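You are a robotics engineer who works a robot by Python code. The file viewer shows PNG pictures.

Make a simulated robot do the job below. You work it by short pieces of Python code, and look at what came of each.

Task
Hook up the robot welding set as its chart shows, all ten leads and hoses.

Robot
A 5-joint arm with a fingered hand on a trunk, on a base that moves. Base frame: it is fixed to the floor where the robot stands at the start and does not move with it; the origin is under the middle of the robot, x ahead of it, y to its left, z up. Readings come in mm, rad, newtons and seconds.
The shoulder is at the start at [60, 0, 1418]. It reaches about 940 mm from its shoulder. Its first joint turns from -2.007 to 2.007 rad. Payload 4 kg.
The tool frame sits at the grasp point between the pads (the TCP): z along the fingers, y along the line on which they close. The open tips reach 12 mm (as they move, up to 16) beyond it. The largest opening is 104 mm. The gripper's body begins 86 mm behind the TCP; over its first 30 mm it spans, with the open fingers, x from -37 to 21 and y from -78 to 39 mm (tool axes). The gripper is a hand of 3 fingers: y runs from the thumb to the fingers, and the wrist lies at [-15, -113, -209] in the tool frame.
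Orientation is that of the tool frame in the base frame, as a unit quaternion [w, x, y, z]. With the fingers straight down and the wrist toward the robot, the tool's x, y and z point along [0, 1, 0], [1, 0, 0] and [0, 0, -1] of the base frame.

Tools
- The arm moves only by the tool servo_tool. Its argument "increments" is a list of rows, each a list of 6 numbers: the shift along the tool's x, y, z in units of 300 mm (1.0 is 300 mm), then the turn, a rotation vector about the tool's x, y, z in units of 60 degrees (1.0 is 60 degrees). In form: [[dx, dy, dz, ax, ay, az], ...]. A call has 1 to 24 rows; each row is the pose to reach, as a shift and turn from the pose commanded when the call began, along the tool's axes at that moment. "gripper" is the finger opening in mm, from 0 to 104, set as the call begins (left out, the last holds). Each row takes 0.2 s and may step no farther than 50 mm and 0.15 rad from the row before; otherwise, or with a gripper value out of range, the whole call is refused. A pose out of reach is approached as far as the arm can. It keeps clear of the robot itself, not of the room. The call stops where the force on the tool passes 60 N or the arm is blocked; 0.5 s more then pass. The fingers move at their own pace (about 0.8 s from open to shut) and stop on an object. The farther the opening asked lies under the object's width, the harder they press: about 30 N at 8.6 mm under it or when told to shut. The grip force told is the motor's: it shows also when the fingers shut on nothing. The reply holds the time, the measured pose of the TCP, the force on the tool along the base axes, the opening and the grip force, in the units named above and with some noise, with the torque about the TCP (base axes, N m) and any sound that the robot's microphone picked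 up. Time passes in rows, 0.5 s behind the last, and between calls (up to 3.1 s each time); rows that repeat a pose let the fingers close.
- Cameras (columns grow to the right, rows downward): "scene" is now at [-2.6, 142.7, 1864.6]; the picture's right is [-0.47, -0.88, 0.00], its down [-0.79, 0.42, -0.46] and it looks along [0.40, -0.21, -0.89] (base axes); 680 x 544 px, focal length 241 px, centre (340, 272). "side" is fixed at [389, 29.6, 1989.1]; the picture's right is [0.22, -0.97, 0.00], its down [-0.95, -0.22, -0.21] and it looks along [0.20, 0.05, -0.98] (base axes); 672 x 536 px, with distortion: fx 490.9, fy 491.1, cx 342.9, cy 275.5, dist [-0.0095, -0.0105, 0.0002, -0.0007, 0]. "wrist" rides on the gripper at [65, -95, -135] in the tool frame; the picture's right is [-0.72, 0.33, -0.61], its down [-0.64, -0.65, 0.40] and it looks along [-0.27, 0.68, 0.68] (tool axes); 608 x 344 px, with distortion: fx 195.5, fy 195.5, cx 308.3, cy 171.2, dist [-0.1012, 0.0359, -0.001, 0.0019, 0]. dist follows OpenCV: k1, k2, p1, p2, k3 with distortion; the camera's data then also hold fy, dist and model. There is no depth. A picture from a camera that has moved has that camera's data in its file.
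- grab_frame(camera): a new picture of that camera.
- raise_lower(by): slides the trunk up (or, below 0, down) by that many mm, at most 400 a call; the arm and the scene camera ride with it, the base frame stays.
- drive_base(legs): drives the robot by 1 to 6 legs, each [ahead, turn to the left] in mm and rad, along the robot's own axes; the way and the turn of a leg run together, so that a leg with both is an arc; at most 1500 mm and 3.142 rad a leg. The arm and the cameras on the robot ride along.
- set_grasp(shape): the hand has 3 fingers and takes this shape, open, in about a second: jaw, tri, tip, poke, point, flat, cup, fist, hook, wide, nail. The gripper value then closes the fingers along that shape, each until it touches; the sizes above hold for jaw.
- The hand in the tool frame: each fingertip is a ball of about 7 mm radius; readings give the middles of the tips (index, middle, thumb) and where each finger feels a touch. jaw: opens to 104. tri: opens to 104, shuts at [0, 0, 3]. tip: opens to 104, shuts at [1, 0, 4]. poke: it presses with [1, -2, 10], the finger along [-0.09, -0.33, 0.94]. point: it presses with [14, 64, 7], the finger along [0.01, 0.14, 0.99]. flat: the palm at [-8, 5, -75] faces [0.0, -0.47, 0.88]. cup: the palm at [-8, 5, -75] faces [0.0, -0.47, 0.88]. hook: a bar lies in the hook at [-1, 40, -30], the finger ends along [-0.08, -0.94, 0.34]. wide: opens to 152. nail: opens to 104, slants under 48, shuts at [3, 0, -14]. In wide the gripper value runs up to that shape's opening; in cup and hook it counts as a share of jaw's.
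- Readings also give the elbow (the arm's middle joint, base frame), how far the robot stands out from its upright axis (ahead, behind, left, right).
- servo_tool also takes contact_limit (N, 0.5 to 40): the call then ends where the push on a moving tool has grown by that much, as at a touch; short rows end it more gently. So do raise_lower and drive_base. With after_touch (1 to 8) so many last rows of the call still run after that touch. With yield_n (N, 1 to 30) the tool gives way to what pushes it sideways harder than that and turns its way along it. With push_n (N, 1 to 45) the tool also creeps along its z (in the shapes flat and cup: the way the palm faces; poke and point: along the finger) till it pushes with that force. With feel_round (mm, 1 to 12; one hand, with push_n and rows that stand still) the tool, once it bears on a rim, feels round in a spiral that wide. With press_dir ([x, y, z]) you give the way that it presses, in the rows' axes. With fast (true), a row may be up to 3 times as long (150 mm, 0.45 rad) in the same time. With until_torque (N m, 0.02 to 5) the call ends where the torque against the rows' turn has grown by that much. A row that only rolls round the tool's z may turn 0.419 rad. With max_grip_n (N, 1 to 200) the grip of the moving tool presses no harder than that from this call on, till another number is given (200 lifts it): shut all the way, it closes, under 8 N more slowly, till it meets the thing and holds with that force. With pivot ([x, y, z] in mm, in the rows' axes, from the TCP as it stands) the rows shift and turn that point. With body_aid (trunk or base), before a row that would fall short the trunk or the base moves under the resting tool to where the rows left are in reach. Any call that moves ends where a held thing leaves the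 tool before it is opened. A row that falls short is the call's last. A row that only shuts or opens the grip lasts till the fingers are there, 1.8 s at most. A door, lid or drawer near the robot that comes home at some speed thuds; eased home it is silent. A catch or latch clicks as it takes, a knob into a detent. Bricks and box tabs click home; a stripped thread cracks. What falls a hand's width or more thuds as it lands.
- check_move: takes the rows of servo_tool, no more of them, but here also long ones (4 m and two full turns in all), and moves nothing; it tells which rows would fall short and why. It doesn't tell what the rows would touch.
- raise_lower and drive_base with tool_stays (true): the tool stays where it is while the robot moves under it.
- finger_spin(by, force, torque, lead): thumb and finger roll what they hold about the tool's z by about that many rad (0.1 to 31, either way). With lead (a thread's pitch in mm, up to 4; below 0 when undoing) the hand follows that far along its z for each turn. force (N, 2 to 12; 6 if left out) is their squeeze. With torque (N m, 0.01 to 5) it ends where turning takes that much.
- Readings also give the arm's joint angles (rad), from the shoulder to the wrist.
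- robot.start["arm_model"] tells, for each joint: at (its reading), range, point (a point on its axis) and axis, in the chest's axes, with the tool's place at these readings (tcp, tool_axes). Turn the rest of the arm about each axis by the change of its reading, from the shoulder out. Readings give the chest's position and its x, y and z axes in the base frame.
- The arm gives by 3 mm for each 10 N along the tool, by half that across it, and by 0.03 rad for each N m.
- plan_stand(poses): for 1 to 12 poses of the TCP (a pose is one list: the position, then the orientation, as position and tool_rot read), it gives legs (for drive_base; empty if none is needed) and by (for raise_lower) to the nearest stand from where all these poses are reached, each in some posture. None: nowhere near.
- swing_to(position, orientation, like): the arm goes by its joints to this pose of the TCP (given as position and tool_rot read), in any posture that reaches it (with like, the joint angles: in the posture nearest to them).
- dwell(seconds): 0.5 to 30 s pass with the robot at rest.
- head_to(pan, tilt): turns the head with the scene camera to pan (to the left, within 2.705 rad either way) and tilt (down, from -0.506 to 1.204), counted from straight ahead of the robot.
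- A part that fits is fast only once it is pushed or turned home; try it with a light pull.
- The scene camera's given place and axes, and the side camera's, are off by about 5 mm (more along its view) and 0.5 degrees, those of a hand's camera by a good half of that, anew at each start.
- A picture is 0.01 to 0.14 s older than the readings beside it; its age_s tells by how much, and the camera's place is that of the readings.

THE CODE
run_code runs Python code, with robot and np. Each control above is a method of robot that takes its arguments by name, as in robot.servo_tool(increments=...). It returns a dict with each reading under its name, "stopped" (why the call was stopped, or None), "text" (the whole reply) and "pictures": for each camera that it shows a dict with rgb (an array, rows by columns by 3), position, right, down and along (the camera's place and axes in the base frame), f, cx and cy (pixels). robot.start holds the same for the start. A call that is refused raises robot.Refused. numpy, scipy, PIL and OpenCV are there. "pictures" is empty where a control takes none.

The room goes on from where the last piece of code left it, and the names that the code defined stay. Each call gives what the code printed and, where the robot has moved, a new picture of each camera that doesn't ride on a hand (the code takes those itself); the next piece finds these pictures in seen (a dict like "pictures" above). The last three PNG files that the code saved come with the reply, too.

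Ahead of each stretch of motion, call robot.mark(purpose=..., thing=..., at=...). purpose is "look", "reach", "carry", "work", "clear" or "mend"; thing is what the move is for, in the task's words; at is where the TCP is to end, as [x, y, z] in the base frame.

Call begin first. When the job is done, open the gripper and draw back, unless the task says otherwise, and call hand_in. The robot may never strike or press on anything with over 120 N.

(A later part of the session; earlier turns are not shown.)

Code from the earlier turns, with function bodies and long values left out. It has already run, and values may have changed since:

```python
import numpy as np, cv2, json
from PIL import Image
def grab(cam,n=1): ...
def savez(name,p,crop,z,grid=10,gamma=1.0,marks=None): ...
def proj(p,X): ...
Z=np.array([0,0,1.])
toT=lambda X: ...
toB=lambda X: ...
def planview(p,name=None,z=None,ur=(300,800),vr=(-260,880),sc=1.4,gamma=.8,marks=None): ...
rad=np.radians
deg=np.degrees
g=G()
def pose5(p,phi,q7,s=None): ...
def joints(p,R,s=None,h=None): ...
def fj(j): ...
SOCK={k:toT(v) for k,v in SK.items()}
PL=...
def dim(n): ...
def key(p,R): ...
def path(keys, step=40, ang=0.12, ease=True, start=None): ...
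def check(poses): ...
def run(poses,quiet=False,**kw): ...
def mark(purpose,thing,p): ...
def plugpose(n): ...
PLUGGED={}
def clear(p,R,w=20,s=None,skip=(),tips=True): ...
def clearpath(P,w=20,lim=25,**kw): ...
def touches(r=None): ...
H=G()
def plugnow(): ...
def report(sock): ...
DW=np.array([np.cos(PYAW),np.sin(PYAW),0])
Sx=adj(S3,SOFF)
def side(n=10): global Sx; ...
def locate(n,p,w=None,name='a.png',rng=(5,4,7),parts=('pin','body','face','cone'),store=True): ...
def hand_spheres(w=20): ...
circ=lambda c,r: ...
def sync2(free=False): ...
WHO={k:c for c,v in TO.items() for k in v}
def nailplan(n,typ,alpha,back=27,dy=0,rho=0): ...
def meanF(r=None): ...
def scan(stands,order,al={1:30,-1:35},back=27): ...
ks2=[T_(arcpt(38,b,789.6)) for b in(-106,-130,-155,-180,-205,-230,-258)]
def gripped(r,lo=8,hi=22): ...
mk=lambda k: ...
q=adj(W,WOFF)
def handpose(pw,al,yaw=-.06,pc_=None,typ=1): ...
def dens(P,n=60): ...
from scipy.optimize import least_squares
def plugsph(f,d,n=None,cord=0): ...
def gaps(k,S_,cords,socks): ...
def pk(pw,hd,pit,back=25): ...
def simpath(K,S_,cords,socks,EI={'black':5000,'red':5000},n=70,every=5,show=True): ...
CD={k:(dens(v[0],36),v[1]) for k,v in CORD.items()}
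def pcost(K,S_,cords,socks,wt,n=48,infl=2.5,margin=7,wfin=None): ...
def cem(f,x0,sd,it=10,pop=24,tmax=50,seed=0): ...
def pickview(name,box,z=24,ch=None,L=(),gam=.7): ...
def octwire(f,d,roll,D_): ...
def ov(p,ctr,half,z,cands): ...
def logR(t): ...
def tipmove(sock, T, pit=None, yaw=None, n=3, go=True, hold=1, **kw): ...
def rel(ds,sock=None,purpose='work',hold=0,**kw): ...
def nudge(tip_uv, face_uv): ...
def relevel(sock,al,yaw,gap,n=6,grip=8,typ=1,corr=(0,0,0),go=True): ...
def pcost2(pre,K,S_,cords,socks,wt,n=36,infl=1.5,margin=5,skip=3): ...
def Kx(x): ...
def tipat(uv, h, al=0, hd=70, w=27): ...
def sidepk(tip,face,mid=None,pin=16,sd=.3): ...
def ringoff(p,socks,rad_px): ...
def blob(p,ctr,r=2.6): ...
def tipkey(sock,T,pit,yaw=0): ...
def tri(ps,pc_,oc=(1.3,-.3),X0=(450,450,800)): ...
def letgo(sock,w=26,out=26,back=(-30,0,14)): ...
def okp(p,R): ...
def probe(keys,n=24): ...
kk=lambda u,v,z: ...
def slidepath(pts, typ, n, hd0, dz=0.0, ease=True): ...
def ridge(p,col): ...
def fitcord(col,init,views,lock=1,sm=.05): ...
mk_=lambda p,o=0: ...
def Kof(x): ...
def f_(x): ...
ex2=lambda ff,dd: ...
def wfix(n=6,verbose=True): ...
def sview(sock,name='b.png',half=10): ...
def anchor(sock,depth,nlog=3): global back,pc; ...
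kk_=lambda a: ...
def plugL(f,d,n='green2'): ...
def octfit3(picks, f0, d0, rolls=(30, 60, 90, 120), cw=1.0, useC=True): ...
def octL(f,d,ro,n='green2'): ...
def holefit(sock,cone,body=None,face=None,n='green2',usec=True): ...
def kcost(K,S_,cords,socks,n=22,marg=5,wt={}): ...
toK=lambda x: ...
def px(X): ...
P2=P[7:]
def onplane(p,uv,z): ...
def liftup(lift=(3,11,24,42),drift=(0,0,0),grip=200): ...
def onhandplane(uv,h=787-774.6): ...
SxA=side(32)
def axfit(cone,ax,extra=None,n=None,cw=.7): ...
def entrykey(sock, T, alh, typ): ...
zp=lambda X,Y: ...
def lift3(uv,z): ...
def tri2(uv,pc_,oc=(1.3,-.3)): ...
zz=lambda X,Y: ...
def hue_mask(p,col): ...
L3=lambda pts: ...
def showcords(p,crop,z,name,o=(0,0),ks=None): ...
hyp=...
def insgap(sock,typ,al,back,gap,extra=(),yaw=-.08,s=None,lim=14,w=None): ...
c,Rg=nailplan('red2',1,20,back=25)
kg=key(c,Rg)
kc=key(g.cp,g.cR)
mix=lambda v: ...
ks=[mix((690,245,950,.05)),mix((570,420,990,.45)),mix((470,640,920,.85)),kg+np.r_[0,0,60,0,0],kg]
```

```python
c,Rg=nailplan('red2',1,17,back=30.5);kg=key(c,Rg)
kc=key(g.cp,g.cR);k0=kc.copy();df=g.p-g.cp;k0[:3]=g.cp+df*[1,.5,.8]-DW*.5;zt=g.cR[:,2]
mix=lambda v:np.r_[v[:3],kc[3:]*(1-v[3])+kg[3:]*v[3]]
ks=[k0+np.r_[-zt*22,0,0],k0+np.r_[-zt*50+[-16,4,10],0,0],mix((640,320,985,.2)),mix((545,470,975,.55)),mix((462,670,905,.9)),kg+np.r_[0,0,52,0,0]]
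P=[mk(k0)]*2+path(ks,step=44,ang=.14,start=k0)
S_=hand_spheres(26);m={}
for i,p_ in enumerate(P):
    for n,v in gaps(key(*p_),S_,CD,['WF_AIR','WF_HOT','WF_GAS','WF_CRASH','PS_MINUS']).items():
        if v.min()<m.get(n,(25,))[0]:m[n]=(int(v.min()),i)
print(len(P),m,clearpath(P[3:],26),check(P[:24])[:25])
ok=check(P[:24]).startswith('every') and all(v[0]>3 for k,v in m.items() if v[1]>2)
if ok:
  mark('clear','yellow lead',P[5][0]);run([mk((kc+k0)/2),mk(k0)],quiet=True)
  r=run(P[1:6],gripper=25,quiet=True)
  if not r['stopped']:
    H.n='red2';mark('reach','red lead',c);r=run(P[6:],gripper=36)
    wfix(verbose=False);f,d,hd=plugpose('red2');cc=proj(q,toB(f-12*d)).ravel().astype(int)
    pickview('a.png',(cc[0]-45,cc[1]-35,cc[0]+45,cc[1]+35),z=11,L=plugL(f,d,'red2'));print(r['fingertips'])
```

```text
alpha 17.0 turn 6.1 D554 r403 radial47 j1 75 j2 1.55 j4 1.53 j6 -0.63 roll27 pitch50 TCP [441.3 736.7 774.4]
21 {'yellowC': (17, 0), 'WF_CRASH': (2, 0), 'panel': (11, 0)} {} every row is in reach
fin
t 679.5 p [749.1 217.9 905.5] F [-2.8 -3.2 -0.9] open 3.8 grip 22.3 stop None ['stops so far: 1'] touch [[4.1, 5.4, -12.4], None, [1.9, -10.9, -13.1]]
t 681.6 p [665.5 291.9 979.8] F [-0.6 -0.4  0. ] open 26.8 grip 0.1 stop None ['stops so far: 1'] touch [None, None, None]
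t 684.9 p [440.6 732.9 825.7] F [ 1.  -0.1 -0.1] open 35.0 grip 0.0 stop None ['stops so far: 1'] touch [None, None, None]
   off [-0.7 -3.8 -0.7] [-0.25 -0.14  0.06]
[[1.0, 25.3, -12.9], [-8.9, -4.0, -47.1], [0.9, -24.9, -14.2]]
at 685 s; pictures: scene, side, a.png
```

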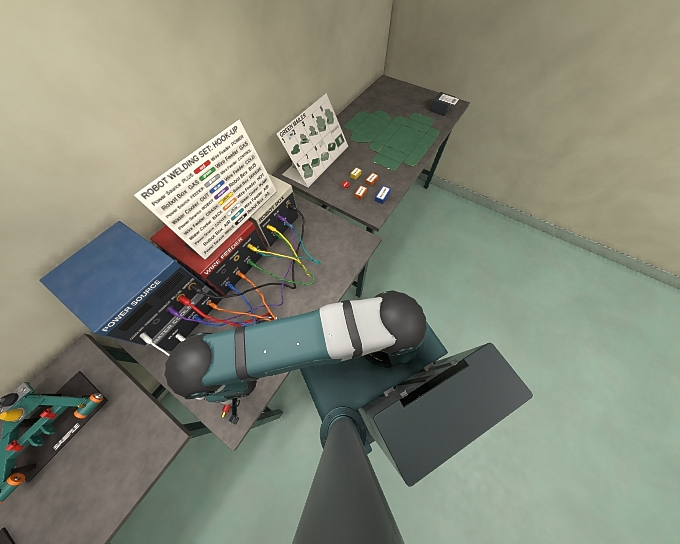

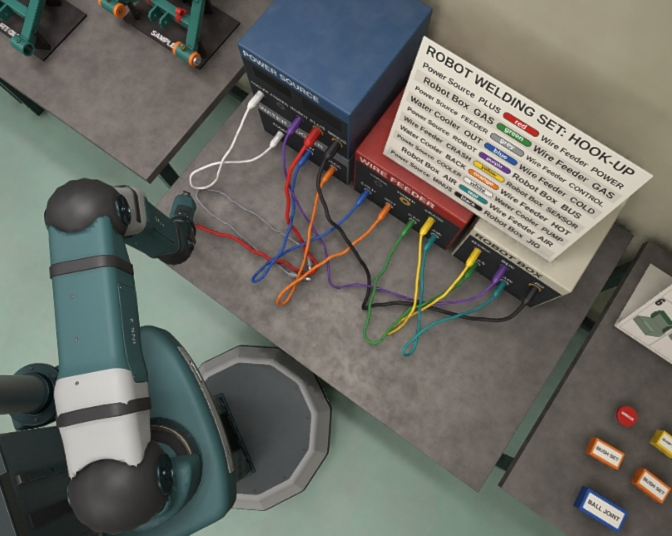

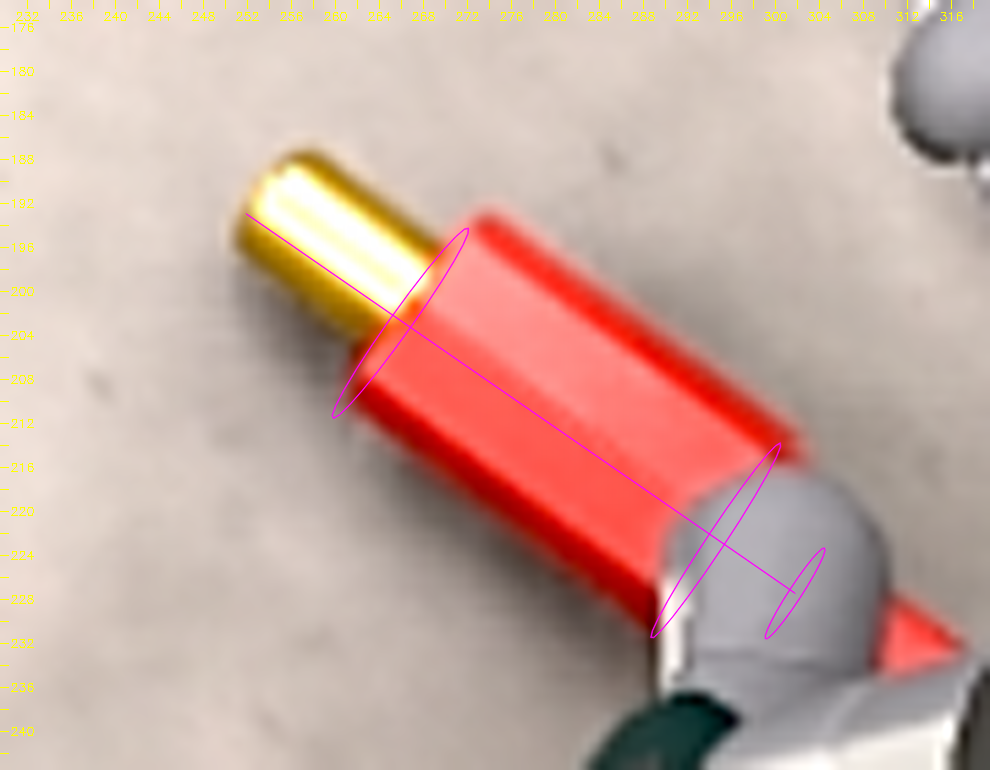

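```python
a=onplane(q,(267.2,200.8),790.2);t=onplane(q,(254.3,191.3),790.2);b=onplane(q,(296.3,221.7),790.2);d=(t-b)/np.linalg.norm(t-b);print(a.round(1),np.linalg.norm(t-a),np.linalg.norm(b-a),deg(np.arctan2(d[1],d[0])))
PL['red2']=(a[0],a[1],deg(np.arctan2(d[1],d[0])));sync2(True)
c,Rg=nailplan('red2',1,17,back=30);kg=key(c,Rg)
P=[mk(kg+np.r_[0,0,h,0,0]) for h in(42,26,13,5,1.8,1.2)]
r=run(P,quiet=True);print(g.p-c,g.F,touches())
wfix(verbose=False);f,d,hd=plugpose('red2')
pickview('a.png',(250,150,350,240),z=10,L=plugL(f,d,'red2'))
```

```text
[434.7 764.7 790.2] 16.919682599653857 37.40014538160456 107.85438454573658
alpha 17.0 turn 7.5 D555 r405 radial47 j1 75 j2 1.55 j4 1.52 j6 -0.63 roll27 pitch50 TCP [443.  738.1 774.4]
t 686.4 p [442.3 738.9 778.4] F [ 1.  -0.6  1.7] open 34.9 grip 0.1 stop None ['stops so far: 1'] touch [None, [-8.0, 1.2, -24.0], None]
[-0.709  0.779  3.964] [ 0.989 -0.568  1.7  ] [None, array([ -8. ,   1.2, -24. ]), None]
at 686 s; pictures: scene, side, a.png
```

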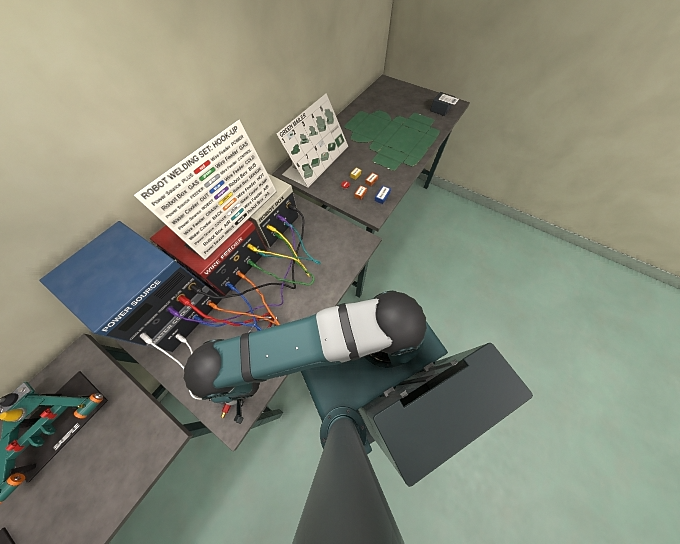

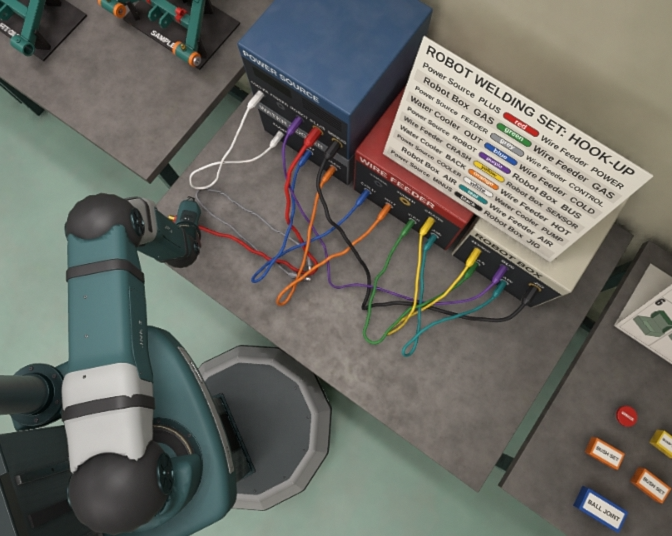

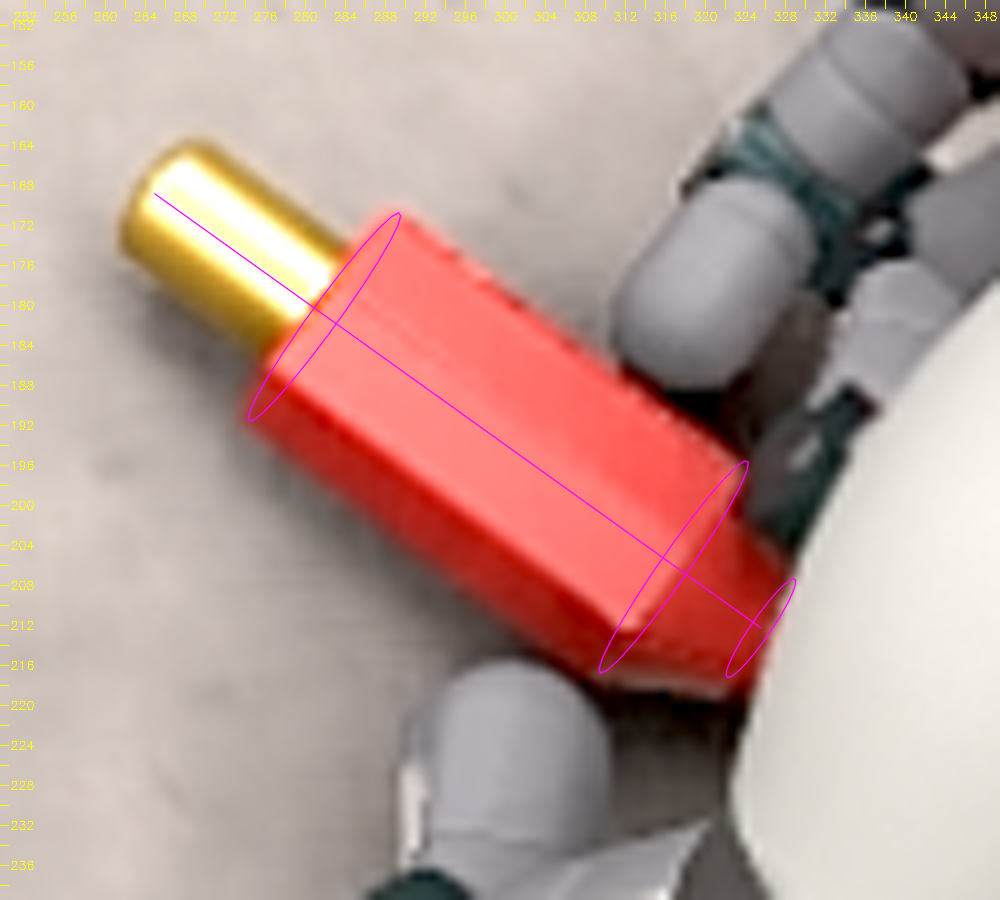

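```python
k_=key(g.cp,g.cR)
r=run([mk(k_+np.r_[0,0,-1.,0,0]),mk(k_+np.r_[0,0,-1.8,0,0]),mk(k_+np.r_[0,0,-1.8,0,0])],quiet=True);print(g.p-c,meanF())
r=run([(g.cp,g.cR)]*4,gripper=0,max_grip_n=8);print(g.p-c,r['fingertips'])
wfix(16,verbose=False);pickview('a.png',(250,150,350,240),z=10,L=plugL(f,d,'red2'))
```

```text
t 687.1 p [443.4 738.5 775.1] F [ 1.3 -0.5  0.1] open 35.1 grip 0.1 stop None ['stops so far: 1'] touch [None, [-7.2, -1.1, -25.6], None]
[0.452 0.398 0.682] [ 1.304 -0.547  0.1  ]
t 689.4 p [443.4 738.5 774.9] F [ 0.7 -1.  -0.1] open 14.6 grip 8.2 stop None ['mean force: [0.04, -0.12, 0.33]', 'stops so far: 1'] touch [[3.2, 10.0, -13.3], None, [2.0, -12.6, -15.3]]
   off [0.4 0.4 1.1] [-0.07 -0.12  0.21]
[0.396 0.437 0.516] [[2.2, 13.9, -13.3], [-9.0, -3.2, -57.3], [1.8, -16.9, -15.3]]
at 689 s; pictures: scene, side, a.png
```

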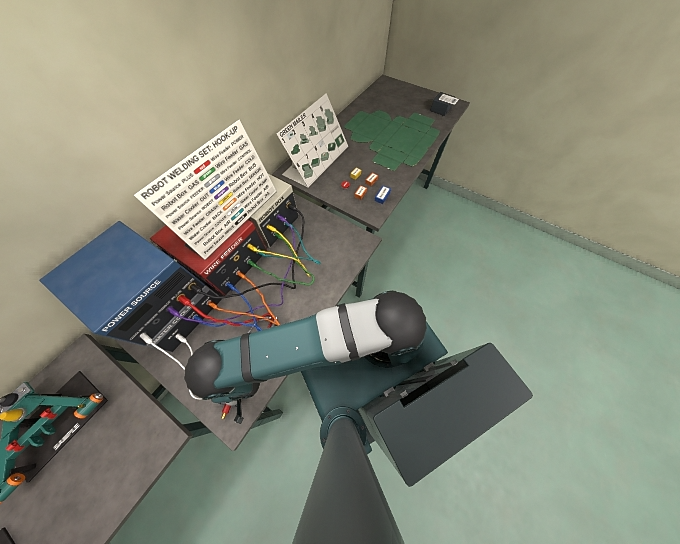

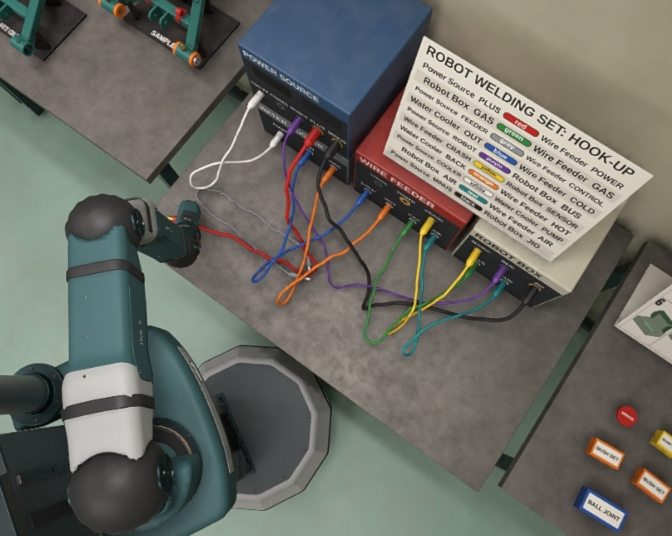

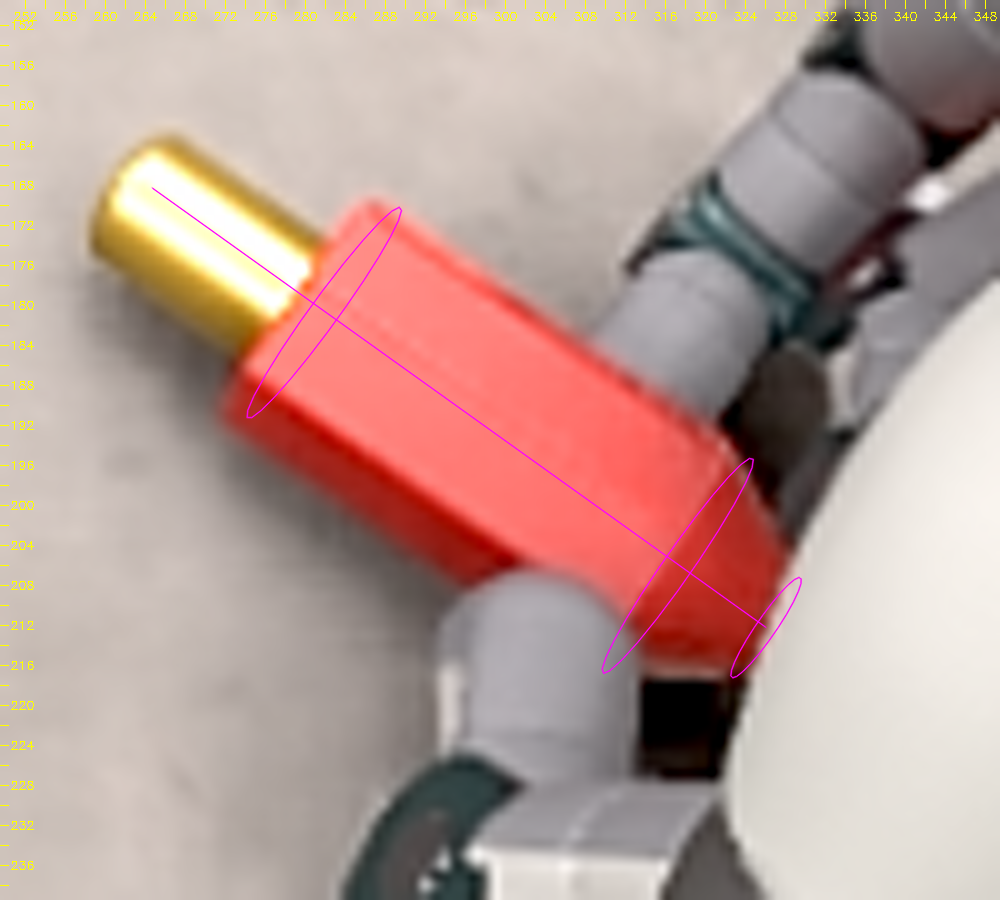

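```python
nt=g.R.T@Z;h0=790.2-g.p[2]
def inhand_plane(face,tip,rear,h):
    def on(uv):return least_squares(lambda x:np.r_[proj(q,toB(g.p+g.R@x)).ravel()-uv,x@nt-h],[10,0,-10]).x
    ft,tt,bt=on(face),on(tip),on(rear);dt=(tt-bt)/np.linalg.norm(tt-bt);m=np.mean([touches()[0],touches()[2]],0)
    print(ft.round(1),dt.round(3),'pin %.1f body %.1f'%(np.linalg.norm(tt-ft),np.linalg.norm(ft-bt)),'back %.1f'%((ft-m)@dt),'off',((m-ft)-((m-ft)@dt)*dt).round(1));return ft,dt
H.f,H.d=inhand_plane((279.3,180),(262.3,168.5),(315,203.8),h0)
back=32.5
k_=key(g.cp,g.cR)
ks=[k_+np.r_[-2,-3,10,0,0],pk((412,700,815),114,4,back),pk((372,620,828),120,6,back),pk((353,530,834),126,8,back)]
P=[mk(k_)]*2+path(ks,step=28,ang=.1)
S_=np.vstack([hand_spheres(15),plugsph(H.f,H.d)])
CDx={k:CD[k] for k in('blue','orange','white','greenW')}
def scan(P,S_,cords,socks=(),lim=25):
    m={}
    for i,p_ in enumerate(P):
        for n,v in gaps(key(*p_),S_,cords,socks).items():
            if v.min()<m.get(n,(lim,))[0]:m[n]=(int(v.min()),i,int(np.unravel_index(v.argmin(),v.shape)[0]))
    return m
print(len(P),scan(P[4:],S_,CDx),check(P)[:200],[int(deg(key(*p)[4])) for p in P])
ks2=[pk((349,440,836),128,8,back),pk((352,340,840),128,8,back),pk((378,255,856),122,10,back),pk((430,225,910),95,14,back),pk((520,255,962),48,12,back),pk((640,294,940),6,4,back)]
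print(probe(ks+ks2));P2=path(ks2,start=ks[-1]);print(scan(P2,S_,CD),[int(joints(*p)['D']) for p in P2])
```

```text
[33.3  2.  -6.1] [0.953 0.094 0.289] pin 17.2 body 35.7 back 31.9 off [-0.3 -0.3  1.1]
Traceback (most recent call last):
  File "code449", line 9, in <module>
    ks=[k_+np.r_[-2,-3,10,0,0],pk((412,700,815),114,4,back),pk((372,620,828),120,6,back),pk((353,530,834),126,8,back)]
                                                            ~~^^^^^^^^^^^^^^^^^^^^^^^^^^
  File "code290", line 37, in pk
    dw=Rz(rad(hd))@np.array([np.cos(rad(pit)),0,np.sin(rad(pit))]);return key(*solve_ins(np.array(pw,float),H.f-back*H.d,H.d,None,dw))
                                                                               ~~~~~~~~~^^^^^^^^^^^^^^^^^^^^^^^^^^^^^^^^^^^^^^^^^^^^^
  File "code8", line 70, in solve_ins
    t=brentq(lambda t:to5(*mk(t),s)[2],rad(-75),rad(75));return mk(t)
ValueError: f(a) and f(b) must have different signs
at 689 s; pictures: none, as the robot has not moved
```

```python
def kq(pw,phi,q7,bk=None):
    bk=back if bk is None else bk;k=np.r_[np.array(pw,float),rad(phi),rad(q7)];pt=H.f-bk*H.d
    for _ in range(3):k[:3]=np.array(pw,float)-pose5(k[:3],k[3],k[4])@pt
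    return k
def hp(k):
    d=mk(k)[1]@H.d;return int(deg(np.arctan2(d[1],d[0]))),int(deg(np.arcsin(d[2])))
for z in(850,880,910,940):
  for ph in(50,70,85):
    ks=[kq((420,700,z-20),55,27),kq((375,590,z),ph,30),kq((360,490,z),ph,35),kq((358,400,z),ph,40),kq((375,300,z),ph,50)]
    print(z,ph,probe(ks),[hp(k) for k in ks],[int(joints(*mk(k))['D']) for k in ks])
```

```text
850 50 ok [(109, -2), (99, 1), (83, 4), (62, 7), (32, 11)] [502, 407, 367, 351, 355]
850 70 ok [(109, -2), (100, -7), (83, -6), (61, -4), (31, -2)] [502, 429, 377, 353, 356]
850 85 ok [(109, -2), (103, -14), (85, -14), (63, -13), (32, -13)] [502, 469, 410, 381, 384]
880 50 ([([366, 548, 865], 62, np.float64(1.34)), ([379, 304, 865], 16, np.float64(1.47))], "(row 12: the arm would meet the robot's body; short by 14.0 mm and 0.0") [(109, -2), (99, 1), (83, 4), (62, 7), (32, 11)] [483, 384, 341, 323, 328]
880 70 ok [(109, -2), (100, -7), (83, -6), (61, -4), (31, -2)] [483, 410, 355, 329, 332]
880 85 ok [(109, -2), (103, -14), (85, -14), (63, -13), (32, -13)] [483, 451, 390, 360, 362]
910 50 ([([369, 562, 895], 64, np.float64(1.23)), ([379, 304, 895], 16, np.float64(1.38))], "(row 12: the arm would meet the robot's body; short by 20.0 mm and 0.0") [(109, -2), (99, 1), (83, 4), (62, 7), (32, 11)] [465, 361, 315, 296, 301]
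910 70 ok [(109, -2), (100, -7), (83, -6), (61, -4), (31, -2)] [465, 392, 334, 306, 309]
910 85 ok [(109, -2), (103, -14), (85, -14), (63, -13), (32, -13)] [465, 436, 372, 340, 343]
940 50 ([([371, 575, 925], 65, np.float64(1.12)), ([379, 304, 925], 16, np.float64(1.28))], "(row 12: the arm would meet the robot's body; short by 19.0 mm and 0.0") [(109, -2), (99, 1), (83, 4), (62, 7), (32, 11)] [448, 341, 291, 270, 275]
940 70 ([([357, 509, 925], 57, np.float64(0.99)), ([374, 305, 925], 16, np.float64(1.04))], "(row 15: the arm would meet the robot's body; short by 13.0 mm and 0.0") [(109, -2), (100, -7), (83, -6), (61, -4), (31, -2)] [448, 376, 314, 284, 288]
940 85 ok [(109, -2), (103, -14), (85, -14), (63, -13), (32, -13)] [448, 422, 355, 322, 324]
at 689 s; pictures: scene, side
```

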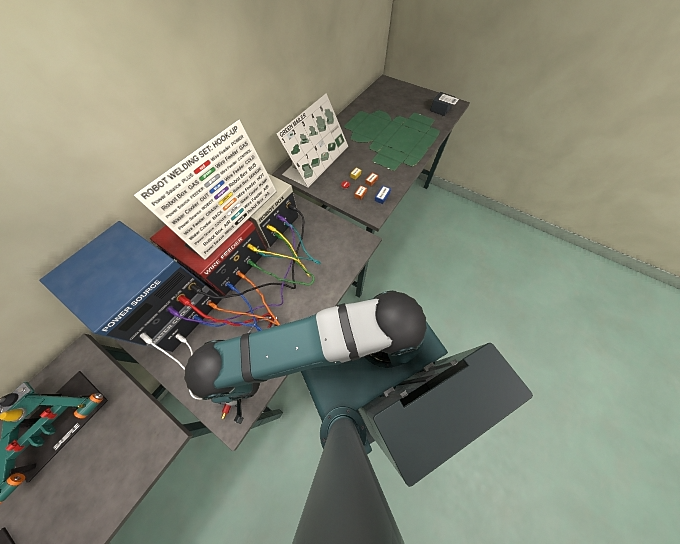

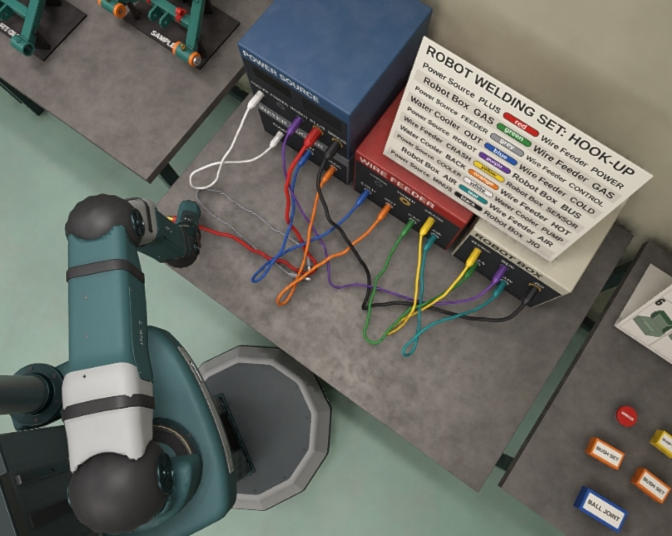

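```python
k_=key(g.cp,g.cR)
ks=[k_+np.r_[-1,-3,11,0,0],kq((425,705,835),55,27),kq((388,630,885),66,28),kq((366,545,905),74,28)]
P=[mk(k_)]*2+path(ks,step=30,ang=.1)
print(len(P),check(P)[:25])
mark('carry','red lead',P[-1][0]);r=run(P,gripper=0,max_grip_n=24);print(r['fingertips'],toT(r['wrist_torque']))
wfix(12,verbose=False);side(12);sc_=grab('scene',12)
Image.fromarray(cv2.resize(q['rgb'],None,fx=2,fy=2,interpolation=cv2.INTER_CUBIC)).save('a.png')
savez('b.png',sc_,(190,270,330,410),6);pickview('c.png',(250,150,350,240),z=8,L=plugL(*plugnow(),'red2'))
```

```text
13 every row is in reach
fin
t 692.6 p [359.5 545.3 891.7] F [-0.1  0.5 -1. ] open 12.5 grip 23.9 stop None ['stops so far: 1'] touch [[3.5, 9.1, -12.5], None, [2.0, -12.4, -14.6]]
   off [-1.5  1.3  1.6] [-0.19  0.24  0.19]
[[2.7, 13.0, -13.0], [-9.4, -3.0, -59.0], [2.4, -16.7, -14.7]] [0.048 0.041 0.07 ]
camfix: no landmarks
at 693 s; pictures: scene, side, a.png, b.png, c.png
```

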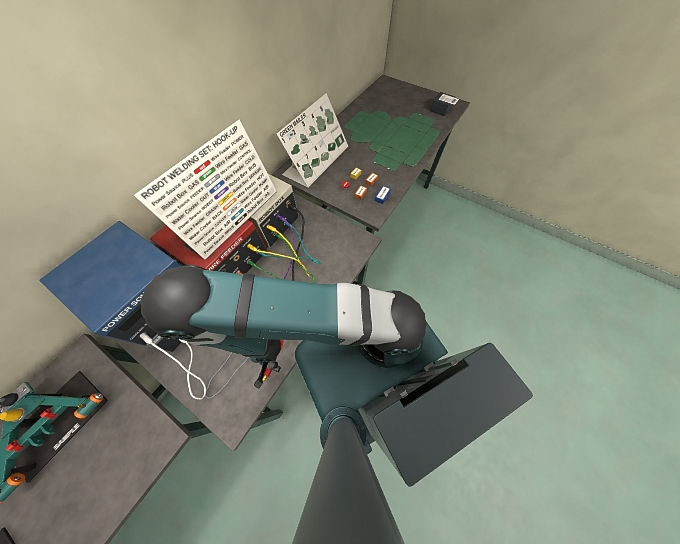

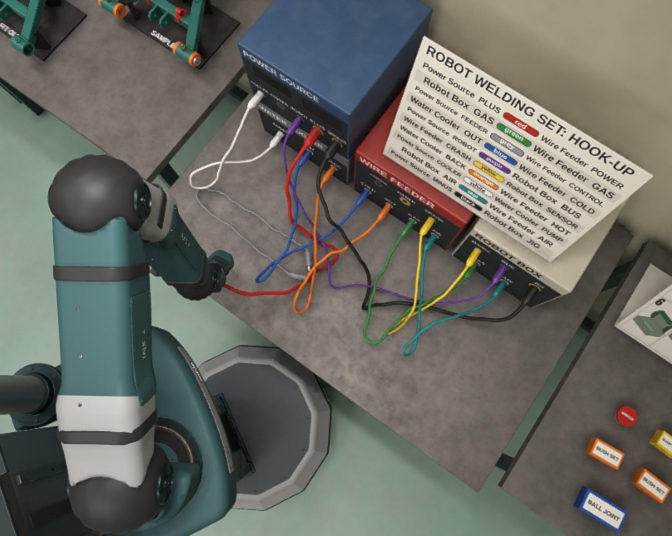

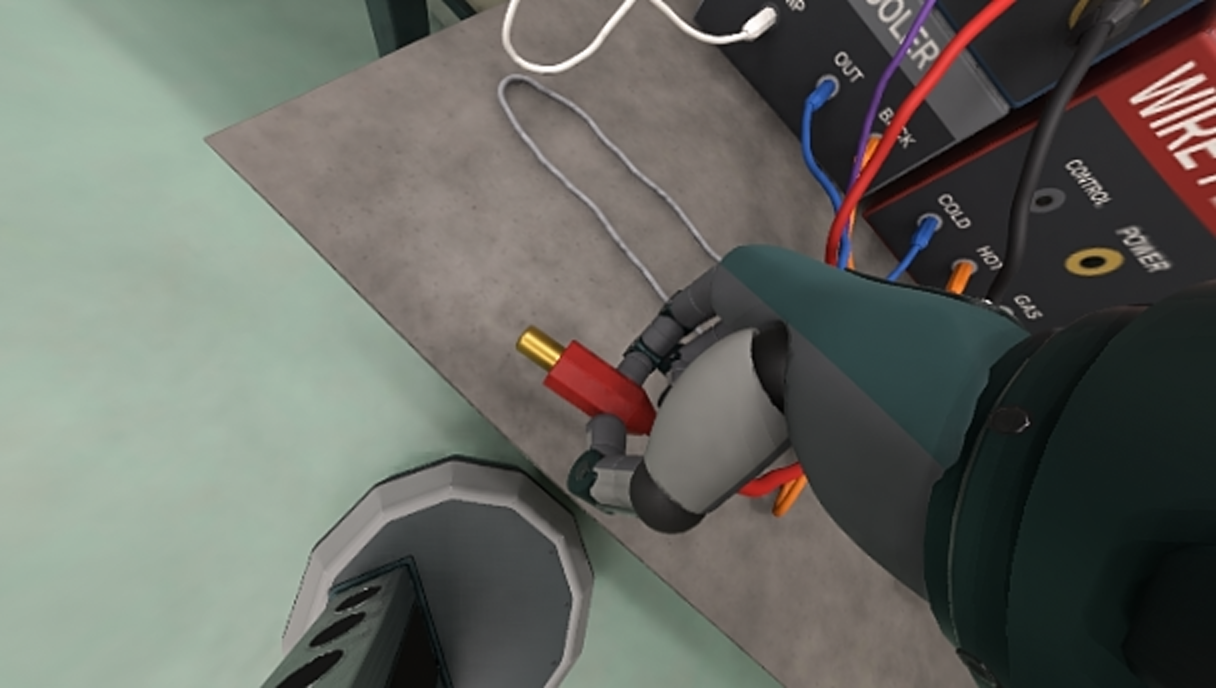

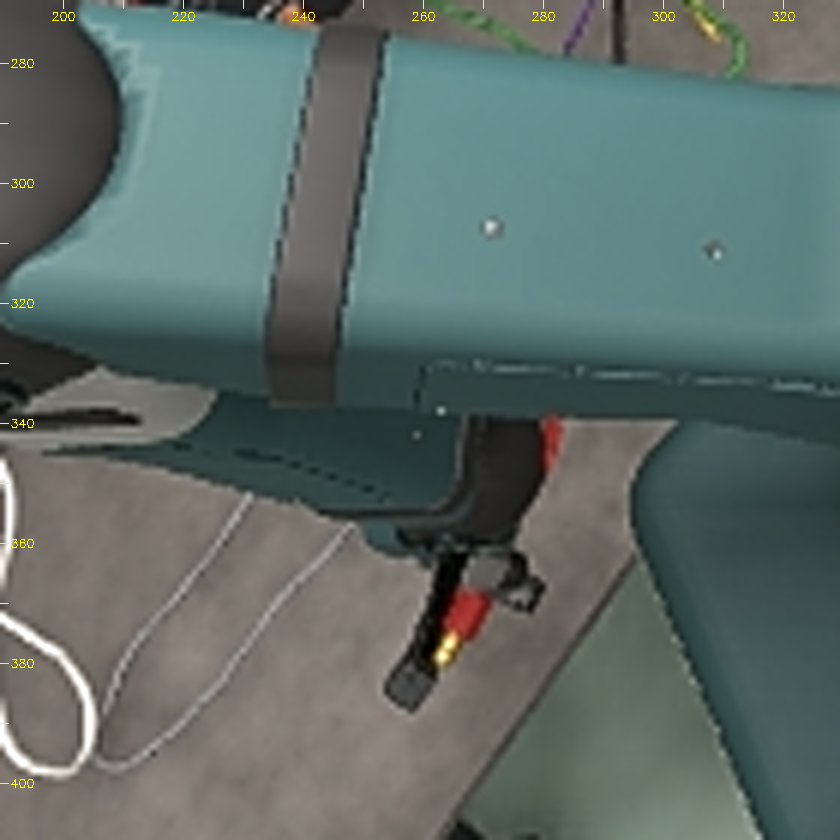

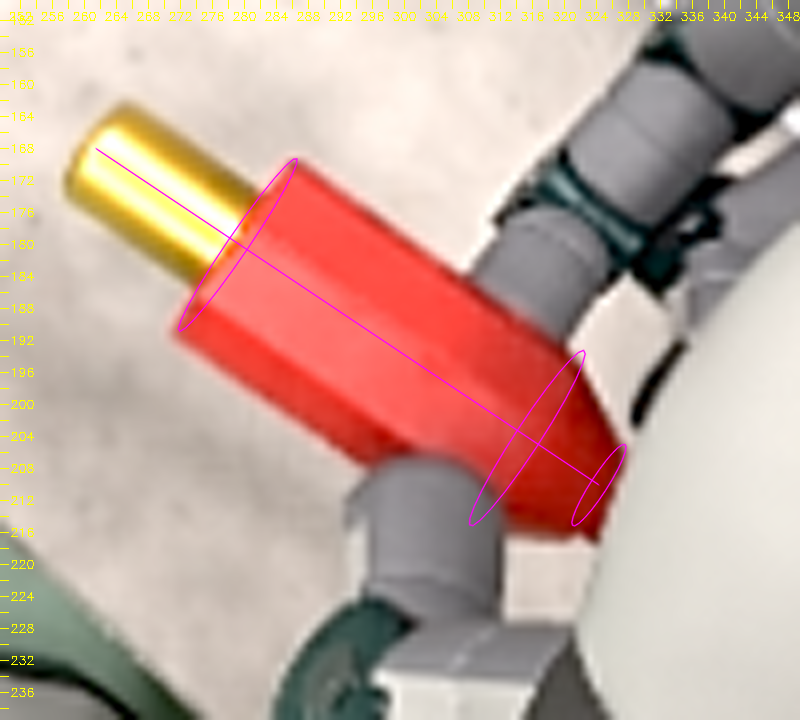

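```python
side(32)
planview(Sx,'a.png',ur=(330,720),vr=(220,660),sc=3)
savez('b.png',q,(330,190,450,300),8,gamma=.8)
```

```text
at 693 s; pictures: a.png, b.png
```

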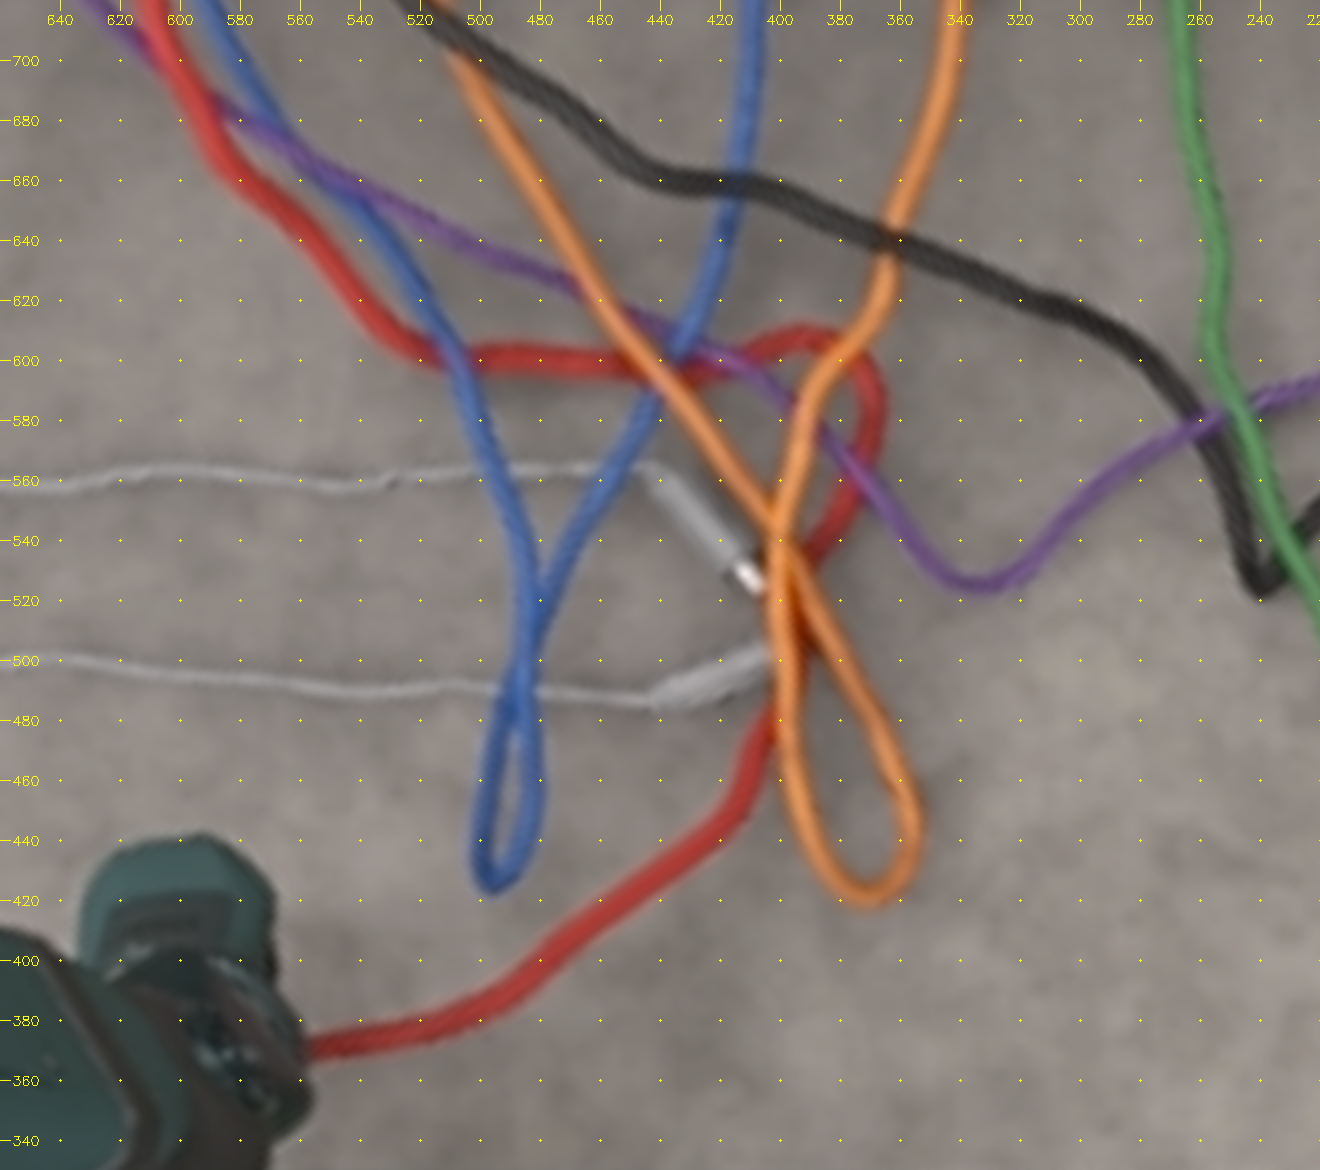

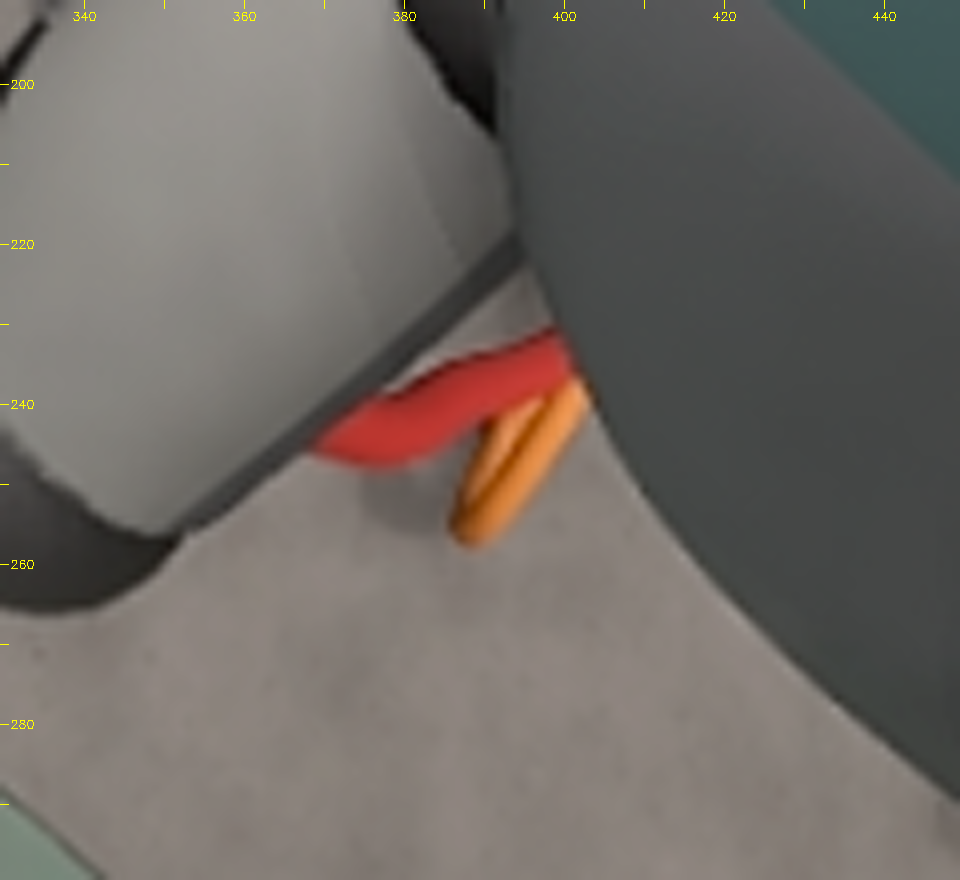

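```python
P2=SOCK['WF_POWER'];back=32
S_=np.vstack([hand_spheres(13),plugsph(H.f,H.d)])
kE=tipkey('WF_POWER',(-13,0,0),2)
ks=[kq((368,470,925),78,34),kq((420,400,965),72,50),kq((520,345,982),62,80),pk((625,308,952),6,8,back),kE+np.r_[-22,0,6,0,0],kE]
P=path(ks,step=32,ang=.11)
print(len(P),probe(ks),scan(P,S_,{k:CD[k] for k in('blue','blackP','yellowC','greenW','purpleP')},['WF_CRASH']),clearpath(P,13),[hp(k) for k in ks])
kI=tipkey('WF_POWER',(18,0,0),0);print(clearpath([mk(kI)],13),fj(joints(*mk(kI))))
if probe(ks)=='ok':
    mark('carry','red lead',P[-1][0]);r=run(P[:11],quiet=True);print(toT(r['wrist_torque']))
    if np.linalg.norm(g.F)<4 and gripped(r):
        r=run(P[11:]);wfix(16);sync2(True);report('WF_POWER');print(r['fingertips'],toT(r['wrist_torque']))
        pickview('a.png',(226,140,336,230),z=9,L=[circ(P2,6),circ(P2,15)]+plugL(*plugnow(),'red2'))
        side(16);planview(Sx,'b.png',ur=(330,790),vr=(180,660),sc=2.2)
```

```text
[ 0.322, -0.572, -0.755]])) +1 - | -1 -
[  3.767  -0.867 -15.104  10.2  ]
    (array([361.029, 528.092, 893.292]), array([[-0.066,  0.907, -0.415],
       [ 0.99 ,  0.11 ,  0.083],
       [ 0.121, -0.406, -0.906]])) +1 - | -1 -
    (array([361.217, 502.689, 899.644]), array([[ 0.037,  0.901, -0.432],
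       [ 0.993,  0.016,  0.118],
       [ 0.113, -0.433, -0.894]])) +1 - | -1 -
    (array([361.538, 480.758, 906.606]), array([[ 0.142,  0.891, -0.431],
       [ 0.983, -0.077,  0.164],
       [ 0.113, -0.447, -0.887]])) +1 - | -1 -
    (array([363.036, 461.957, 914.281]), array([[ 0.244,  0.877, -0.414],
       [ 0.962, -0.166,  0.216],
       [ 0.121, -0.451, -0.884]])) +1 - | -1 -
    (array([370.208, 447.18 , 922.662]), array([[ 0.341,  0.86 , -0.38 ],
       [ 0.93 , -0.25 ,  0.27 ],
       [ 0.137, -0.446, -0.885]])) +1 - | -1 -
    (array([380.604, 434.362, 931.135]), array([[ 0.432,  0.837, -0.335],
       [ 0.888, -0.329,  0.322],
       [ 0.159, -0.436, -0.886]])) +1 - | -1 -
    (array([392.9  , 422.628, 939.283]), array([[ 0.516,  0.809, -0.282],
       [ 0.836, -0.405,  0.37 ],
       [ 0.185, -0.426, -0.885]])) +1 - | -1 -
    (array([406.305, 411.694, 946.49 ]), array([[ 0.593,  0.774, -0.222],
       [ 0.776, -0.476,  0.414],
       [ 0.214, -0.418, -0.883]])) +1 - | -1 -
    (array([419.748, 401.677, 951.493]), array([[ 0.662,  0.732, -0.159],
       [ 0.708, -0.542,  0.453],
       [ 0.245, -0.413, -0.877]])) +1 - | -1 -
    (array([432.413, 393.306, 955.21 ]), array([[ 0.723,  0.685, -0.092],
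       [ 0.632, -0.601,  0.488],
       [ 0.279, -0.411, -0.868]])) +1 - | -1 -
    (array([444.875, 386.16 , 958.558]), array([[ 0.772,  0.635, -0.02 ],
       [ 0.551, -0.654,  0.519],
       [ 0.317, -0.412, -0.854]])) +1 - | -1 -
    (array([457.749, 379.681, 961.595]), array([[ 0.812,  0.581,  0.055],
       [ 0.463, -0.699,  0.545],
       [ 0.356, -0.417, -0.836]])) +1 - | -1 -
    (array([471.79 , 373.369, 964.332]), array([[ 0.841,  0.525,  0.132],
       [ 0.372, -0.736,  0.565],
       [ 0.394, -0.426, -0.814]])) +1 - | -1 -
    (array([488.39 , 366.512, 966.713]), array([[ 0.86 ,  0.466,  0.208],
       [ 0.276, -0.767,  0.579],
       [ 0.43 , -0.441, -0.788]])) +1 - | -1 -
    (array([511.812, 357.169, 968.457]), array([[ 0.871,  0.403,  0.281],
       [ 0.177, -0.791,  0.585],
       [ 0.458, -0.46 , -0.761]])) +1 - | -1 -
    (array([540.074, 345.584, 967.104]), array([[ 0.879,  0.357,  0.316],
       [ 0.117, -0.805,  0.582],
       [ 0.462, -0.474, -0.75 ]])) +1 - | -1 -
    (array([567.888, 334.6  , 960.575]), array([[ 0.887,  0.323,  0.33 ],
       [ 0.081, -0.813,  0.576],
       [ 0.455, -0.484, -0.747]])) +1 - | -1 -
    (array([595.424, 324.859, 951.387]), array([[ 0.895,  0.293,  0.336],
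       [ 0.053, -0.818,  0.573],
       [ 0.443, -0.495, -0.748]])) +1 - | -1 -
    (array([623.048, 317.031, 940.753]), array([[ 0.904,  0.26 ,  0.339],
       [ 0.022, -0.821,  0.571],
       [ 0.427, -0.508, -0.748]])) +1 - | -1 -
    (array([649.395, 311.218, 926.466]), array([[ 0.922,  0.196,  0.333],
       [-0.033, -0.82 ,  0.572],
       [ 0.385, -0.538, -0.749]])) +1 - | -1 -
    (array([674.713, 307.276, 909.746]), array([[ 0.94 ,  0.12 ,  0.319],
       [-0.091, -0.814,  0.574],
       [ 0.329, -0.569, -0.754]])) +1 - | -1 -
    (array([696.154, 306.888, 901.699]), array([[ 0.942,  0.114,  0.316],
       [-0.095, -0.813,  0.575],
       [ 0.322, -0.572, -0.755]])) +1 - | -1 -
    (array([706.594, 306.888, 899.272]), array([[ 0.942,  0.115,  0.315],
       [-0.093, -0.812,  0.576],
       [ 0.322, -0.572, -0.755]])) +1 - | -1 -
[ -6.713  -1.897 -18.286   5.8  ]
    (array([361.029, 528.092, 893.292]), array([[-0.066,  0.907, -0.415],
       [ 0.99 ,  0.11 ,  0.083],
       [ 0.121, -0.406, -0.906]])) +1 - | -1 -
    (array([361.217, 502.689, 899.644]), array([[ 0.037,  0.901, -0.432],
       [ 0.993,  0.016,  0.118],
       [ 0.113, -0.433, -0.894]])) +1 - | -1 -
    (array([361.538, 480.758, 906.606]), array([[ 0.142,  0.891, -0.431],
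       [ 0.983, -0.077,  0.164],
       [ 0.113, -0.447, -0.887]])) +1 - | -1 -
    (array([363.036, 461.957, 914.281]), array([[ 0.244,  0.877, -0.414],
       [ 0.962, -0.166,  0.216],
       [ 0.121, -0.451, -0.884]])) +1 - | -1 -
    (array([370.208, 447.18 , 922.662]), array([[ 0.341,  0.86 , -0.38 ],
       [ 0.93 , -0.25 ,  0.27 ],
       [ 0.137, -0.446, -0.885]])) +1 - | -1 -
    (array([380.604, 434.362, 931.135]), array([[ 0.432,  0.837, -0.335],
       [ 0.888, -0.329,  0.322],
       [ 0.159, -0.436, -0.886]])) +1 - | -1 -
    (array([392.9  , 422.628, 939.283]), array([[ 0.516,  0.809, -0.282],
       [ 0.836, -0.405,  0.37 ],
       [ 0.185, -0.426, -0.885]])) +1 - | -1 -
    (array([406.305, 411.694, 946.49 ]), array([[ 0.593,  0.774, -0.222],
       [ 0.776, -0.476,  0.414],
       [ 0.214, -0.418, -0.883]])) +1 - | -1 -
    (array([419.748, 401.677, 951.493]), array([[ 0.662,  0.732, -0.159],
       [ 0.708, -0.542,  0.453],
       [ 0.245, -0.413, -0.877]])) +1 - | -1 -
    (array([432.413, 393.306, 955.21 ]), array([[ 0.723,  0.685, -0.092],
       [ 0.632, -0.601,  0.488],
       [ 0.279, -0.411, -0.868]])) +1 - | -1 -
    (array([444.875, 386.16 , 958.558]), array([[ 0.772,  0.635, -0.02 ],
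       [ 0.551, -0.654,  0.519],
       [ 0.317, -0.412, -0.854]])) +1 - | -1 -
    (array([457.749, 379.681, 961.595]), array([[ 0.812,  0.581,  0.055],
       [ 0.463, -0.699,  0.545],
       [ 0.356, -0.417, -0.836]])) +1 - | -1 -
    (array([471.79 , 373.369, 964.332]), array([[ 0.841,  0.525,  0.132],
       [ 0.372, -0.736,  0.565],
       [ 0.394, -0.426, -0.814]])) +1 - | -1 -
    (array([488.39 , 366.512, 966.713]), array([[ 0.86 ,  0.466,  0.208],
       [ 0.276, -0.767,  0.579],
       [ 0.43 , -0.441, -0.788]])) +1 - | -1 -
    (array([511.812, 357.169, 968.457]), array([[ 0.871,  0.403,  0.281],
       [ 0.177, -0.791,  0.585],
       [ 0.458, -0.46 , -0.761]])) +1 - | -1 -
    (array([540.074, 345.584, 967.104]), array([[ 0.879,  0.357,  0.316],
       [ 0.117, -0.805,  0.582],
       [ 0.462, -0.474, -0.75 ]])) +1 - | -1 -
    (array([567.888, 334.6  , 960.575]), array([[ 0.887,  0.323,  0.33 ],
       [ 0.081, -0.813,  0.576],
       [ 0.455, -0.484, -0.747]])) +1 - | -1 -
    (array([595.424, 324.859, 951.387]), array([[ 0.895,  0.293,  0.336],
       [ 0.053, -0.818,  0.573],
       [ 0.443, -0.495, -0.748]])) +1 - | -1 -
    (array([623.048, 317.031, 940.753]), array([[ 0.904,  0.26 ,  0.339],
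       [ 0.022, -0.821,  0.571],
       [ 0.427, -0.508, -0.748]])) +1 - | -1 -
    (array([649.395, 311.218, 926.466]), array([[ 0.922,  0.196,  0.333],
       [-0.033, -0.82 ,  0.572],
       [ 0.385, -0.538, -0.749]])) +1 - | -1 -
    (array([674.713, 307.276, 909.746]), array([[ 0.94 ,  0.12 ,  0.319],
       [-0.091, -0.814,  0.574],
       [ 0.329, -0.569, -0.754]])) +1 - | -1 -
    (array([696.154, 306.888, 901.699]), array([[ 0.942,  0.114,  0.316],
       [-0.095, -0.813,  0.575],
       [ 0.322, -0.572, -0.755]])) +1 - | -1 -
    (array([706.594, 306.888, 899.272]), array([[ 0.942,  0.115,  0.315],
       [-0.093, -0.812,  0.576],
       [ 0.322, -0.572, -0.755]])) +1 - | -1 -
23 ok None {'WF_CRASH': (14.3, 5, 22)} [(81, -10), (50, -3), (13, 10), (5, 8), (0, 1), (0, 1)]
{'WF': (22.2, 2, 0), 'WF_CRASH': (4.2, 5, 0)} D604 r560 radial-5 j1 24 j2 1.31 j4 1.27 j6 0.27 roll91 pitch73
t 696.1 p [443.2 387.3 962. ] F [-0.2  0.6 -0.8] open 12.5 grip 24.4 stop None ['stops so far: 1'] touch [[2.2, 10.4, -13.2], None, [1.2, -11.8, -15.1]]
[ 0.054 -0.053  0.03 ]
t 698.9 p [706.7 309.8 901.5] F [ 0.7 -0.2 -0.3] open 12.2 grip 23.3 stop None ['stops so far: 1'] touch [[2.9, 9.2, -12.8], None, [4.2, -11.6, -14.2]]
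   off [0.1 2.9 2.3] [ 0.16  0.37 -0.25]
camfix2 pts 346 [ 0.93  1.16 -0.61] sd [0.2  0.18 0.15] rms px 0.21 bias -0.07
tip-socket [-14.5   3.    2.4] face gap 32.5 yaw -0.3 pitch 1.7
[[2.7, 13.0, -13.0], [-9.4, -3.0, -59.0], [3.2, -16.9, -14.4]] [ 0.061  0.036 -0.08 ]
at 700 s; pictures: scene, side, a.png, b.png
```

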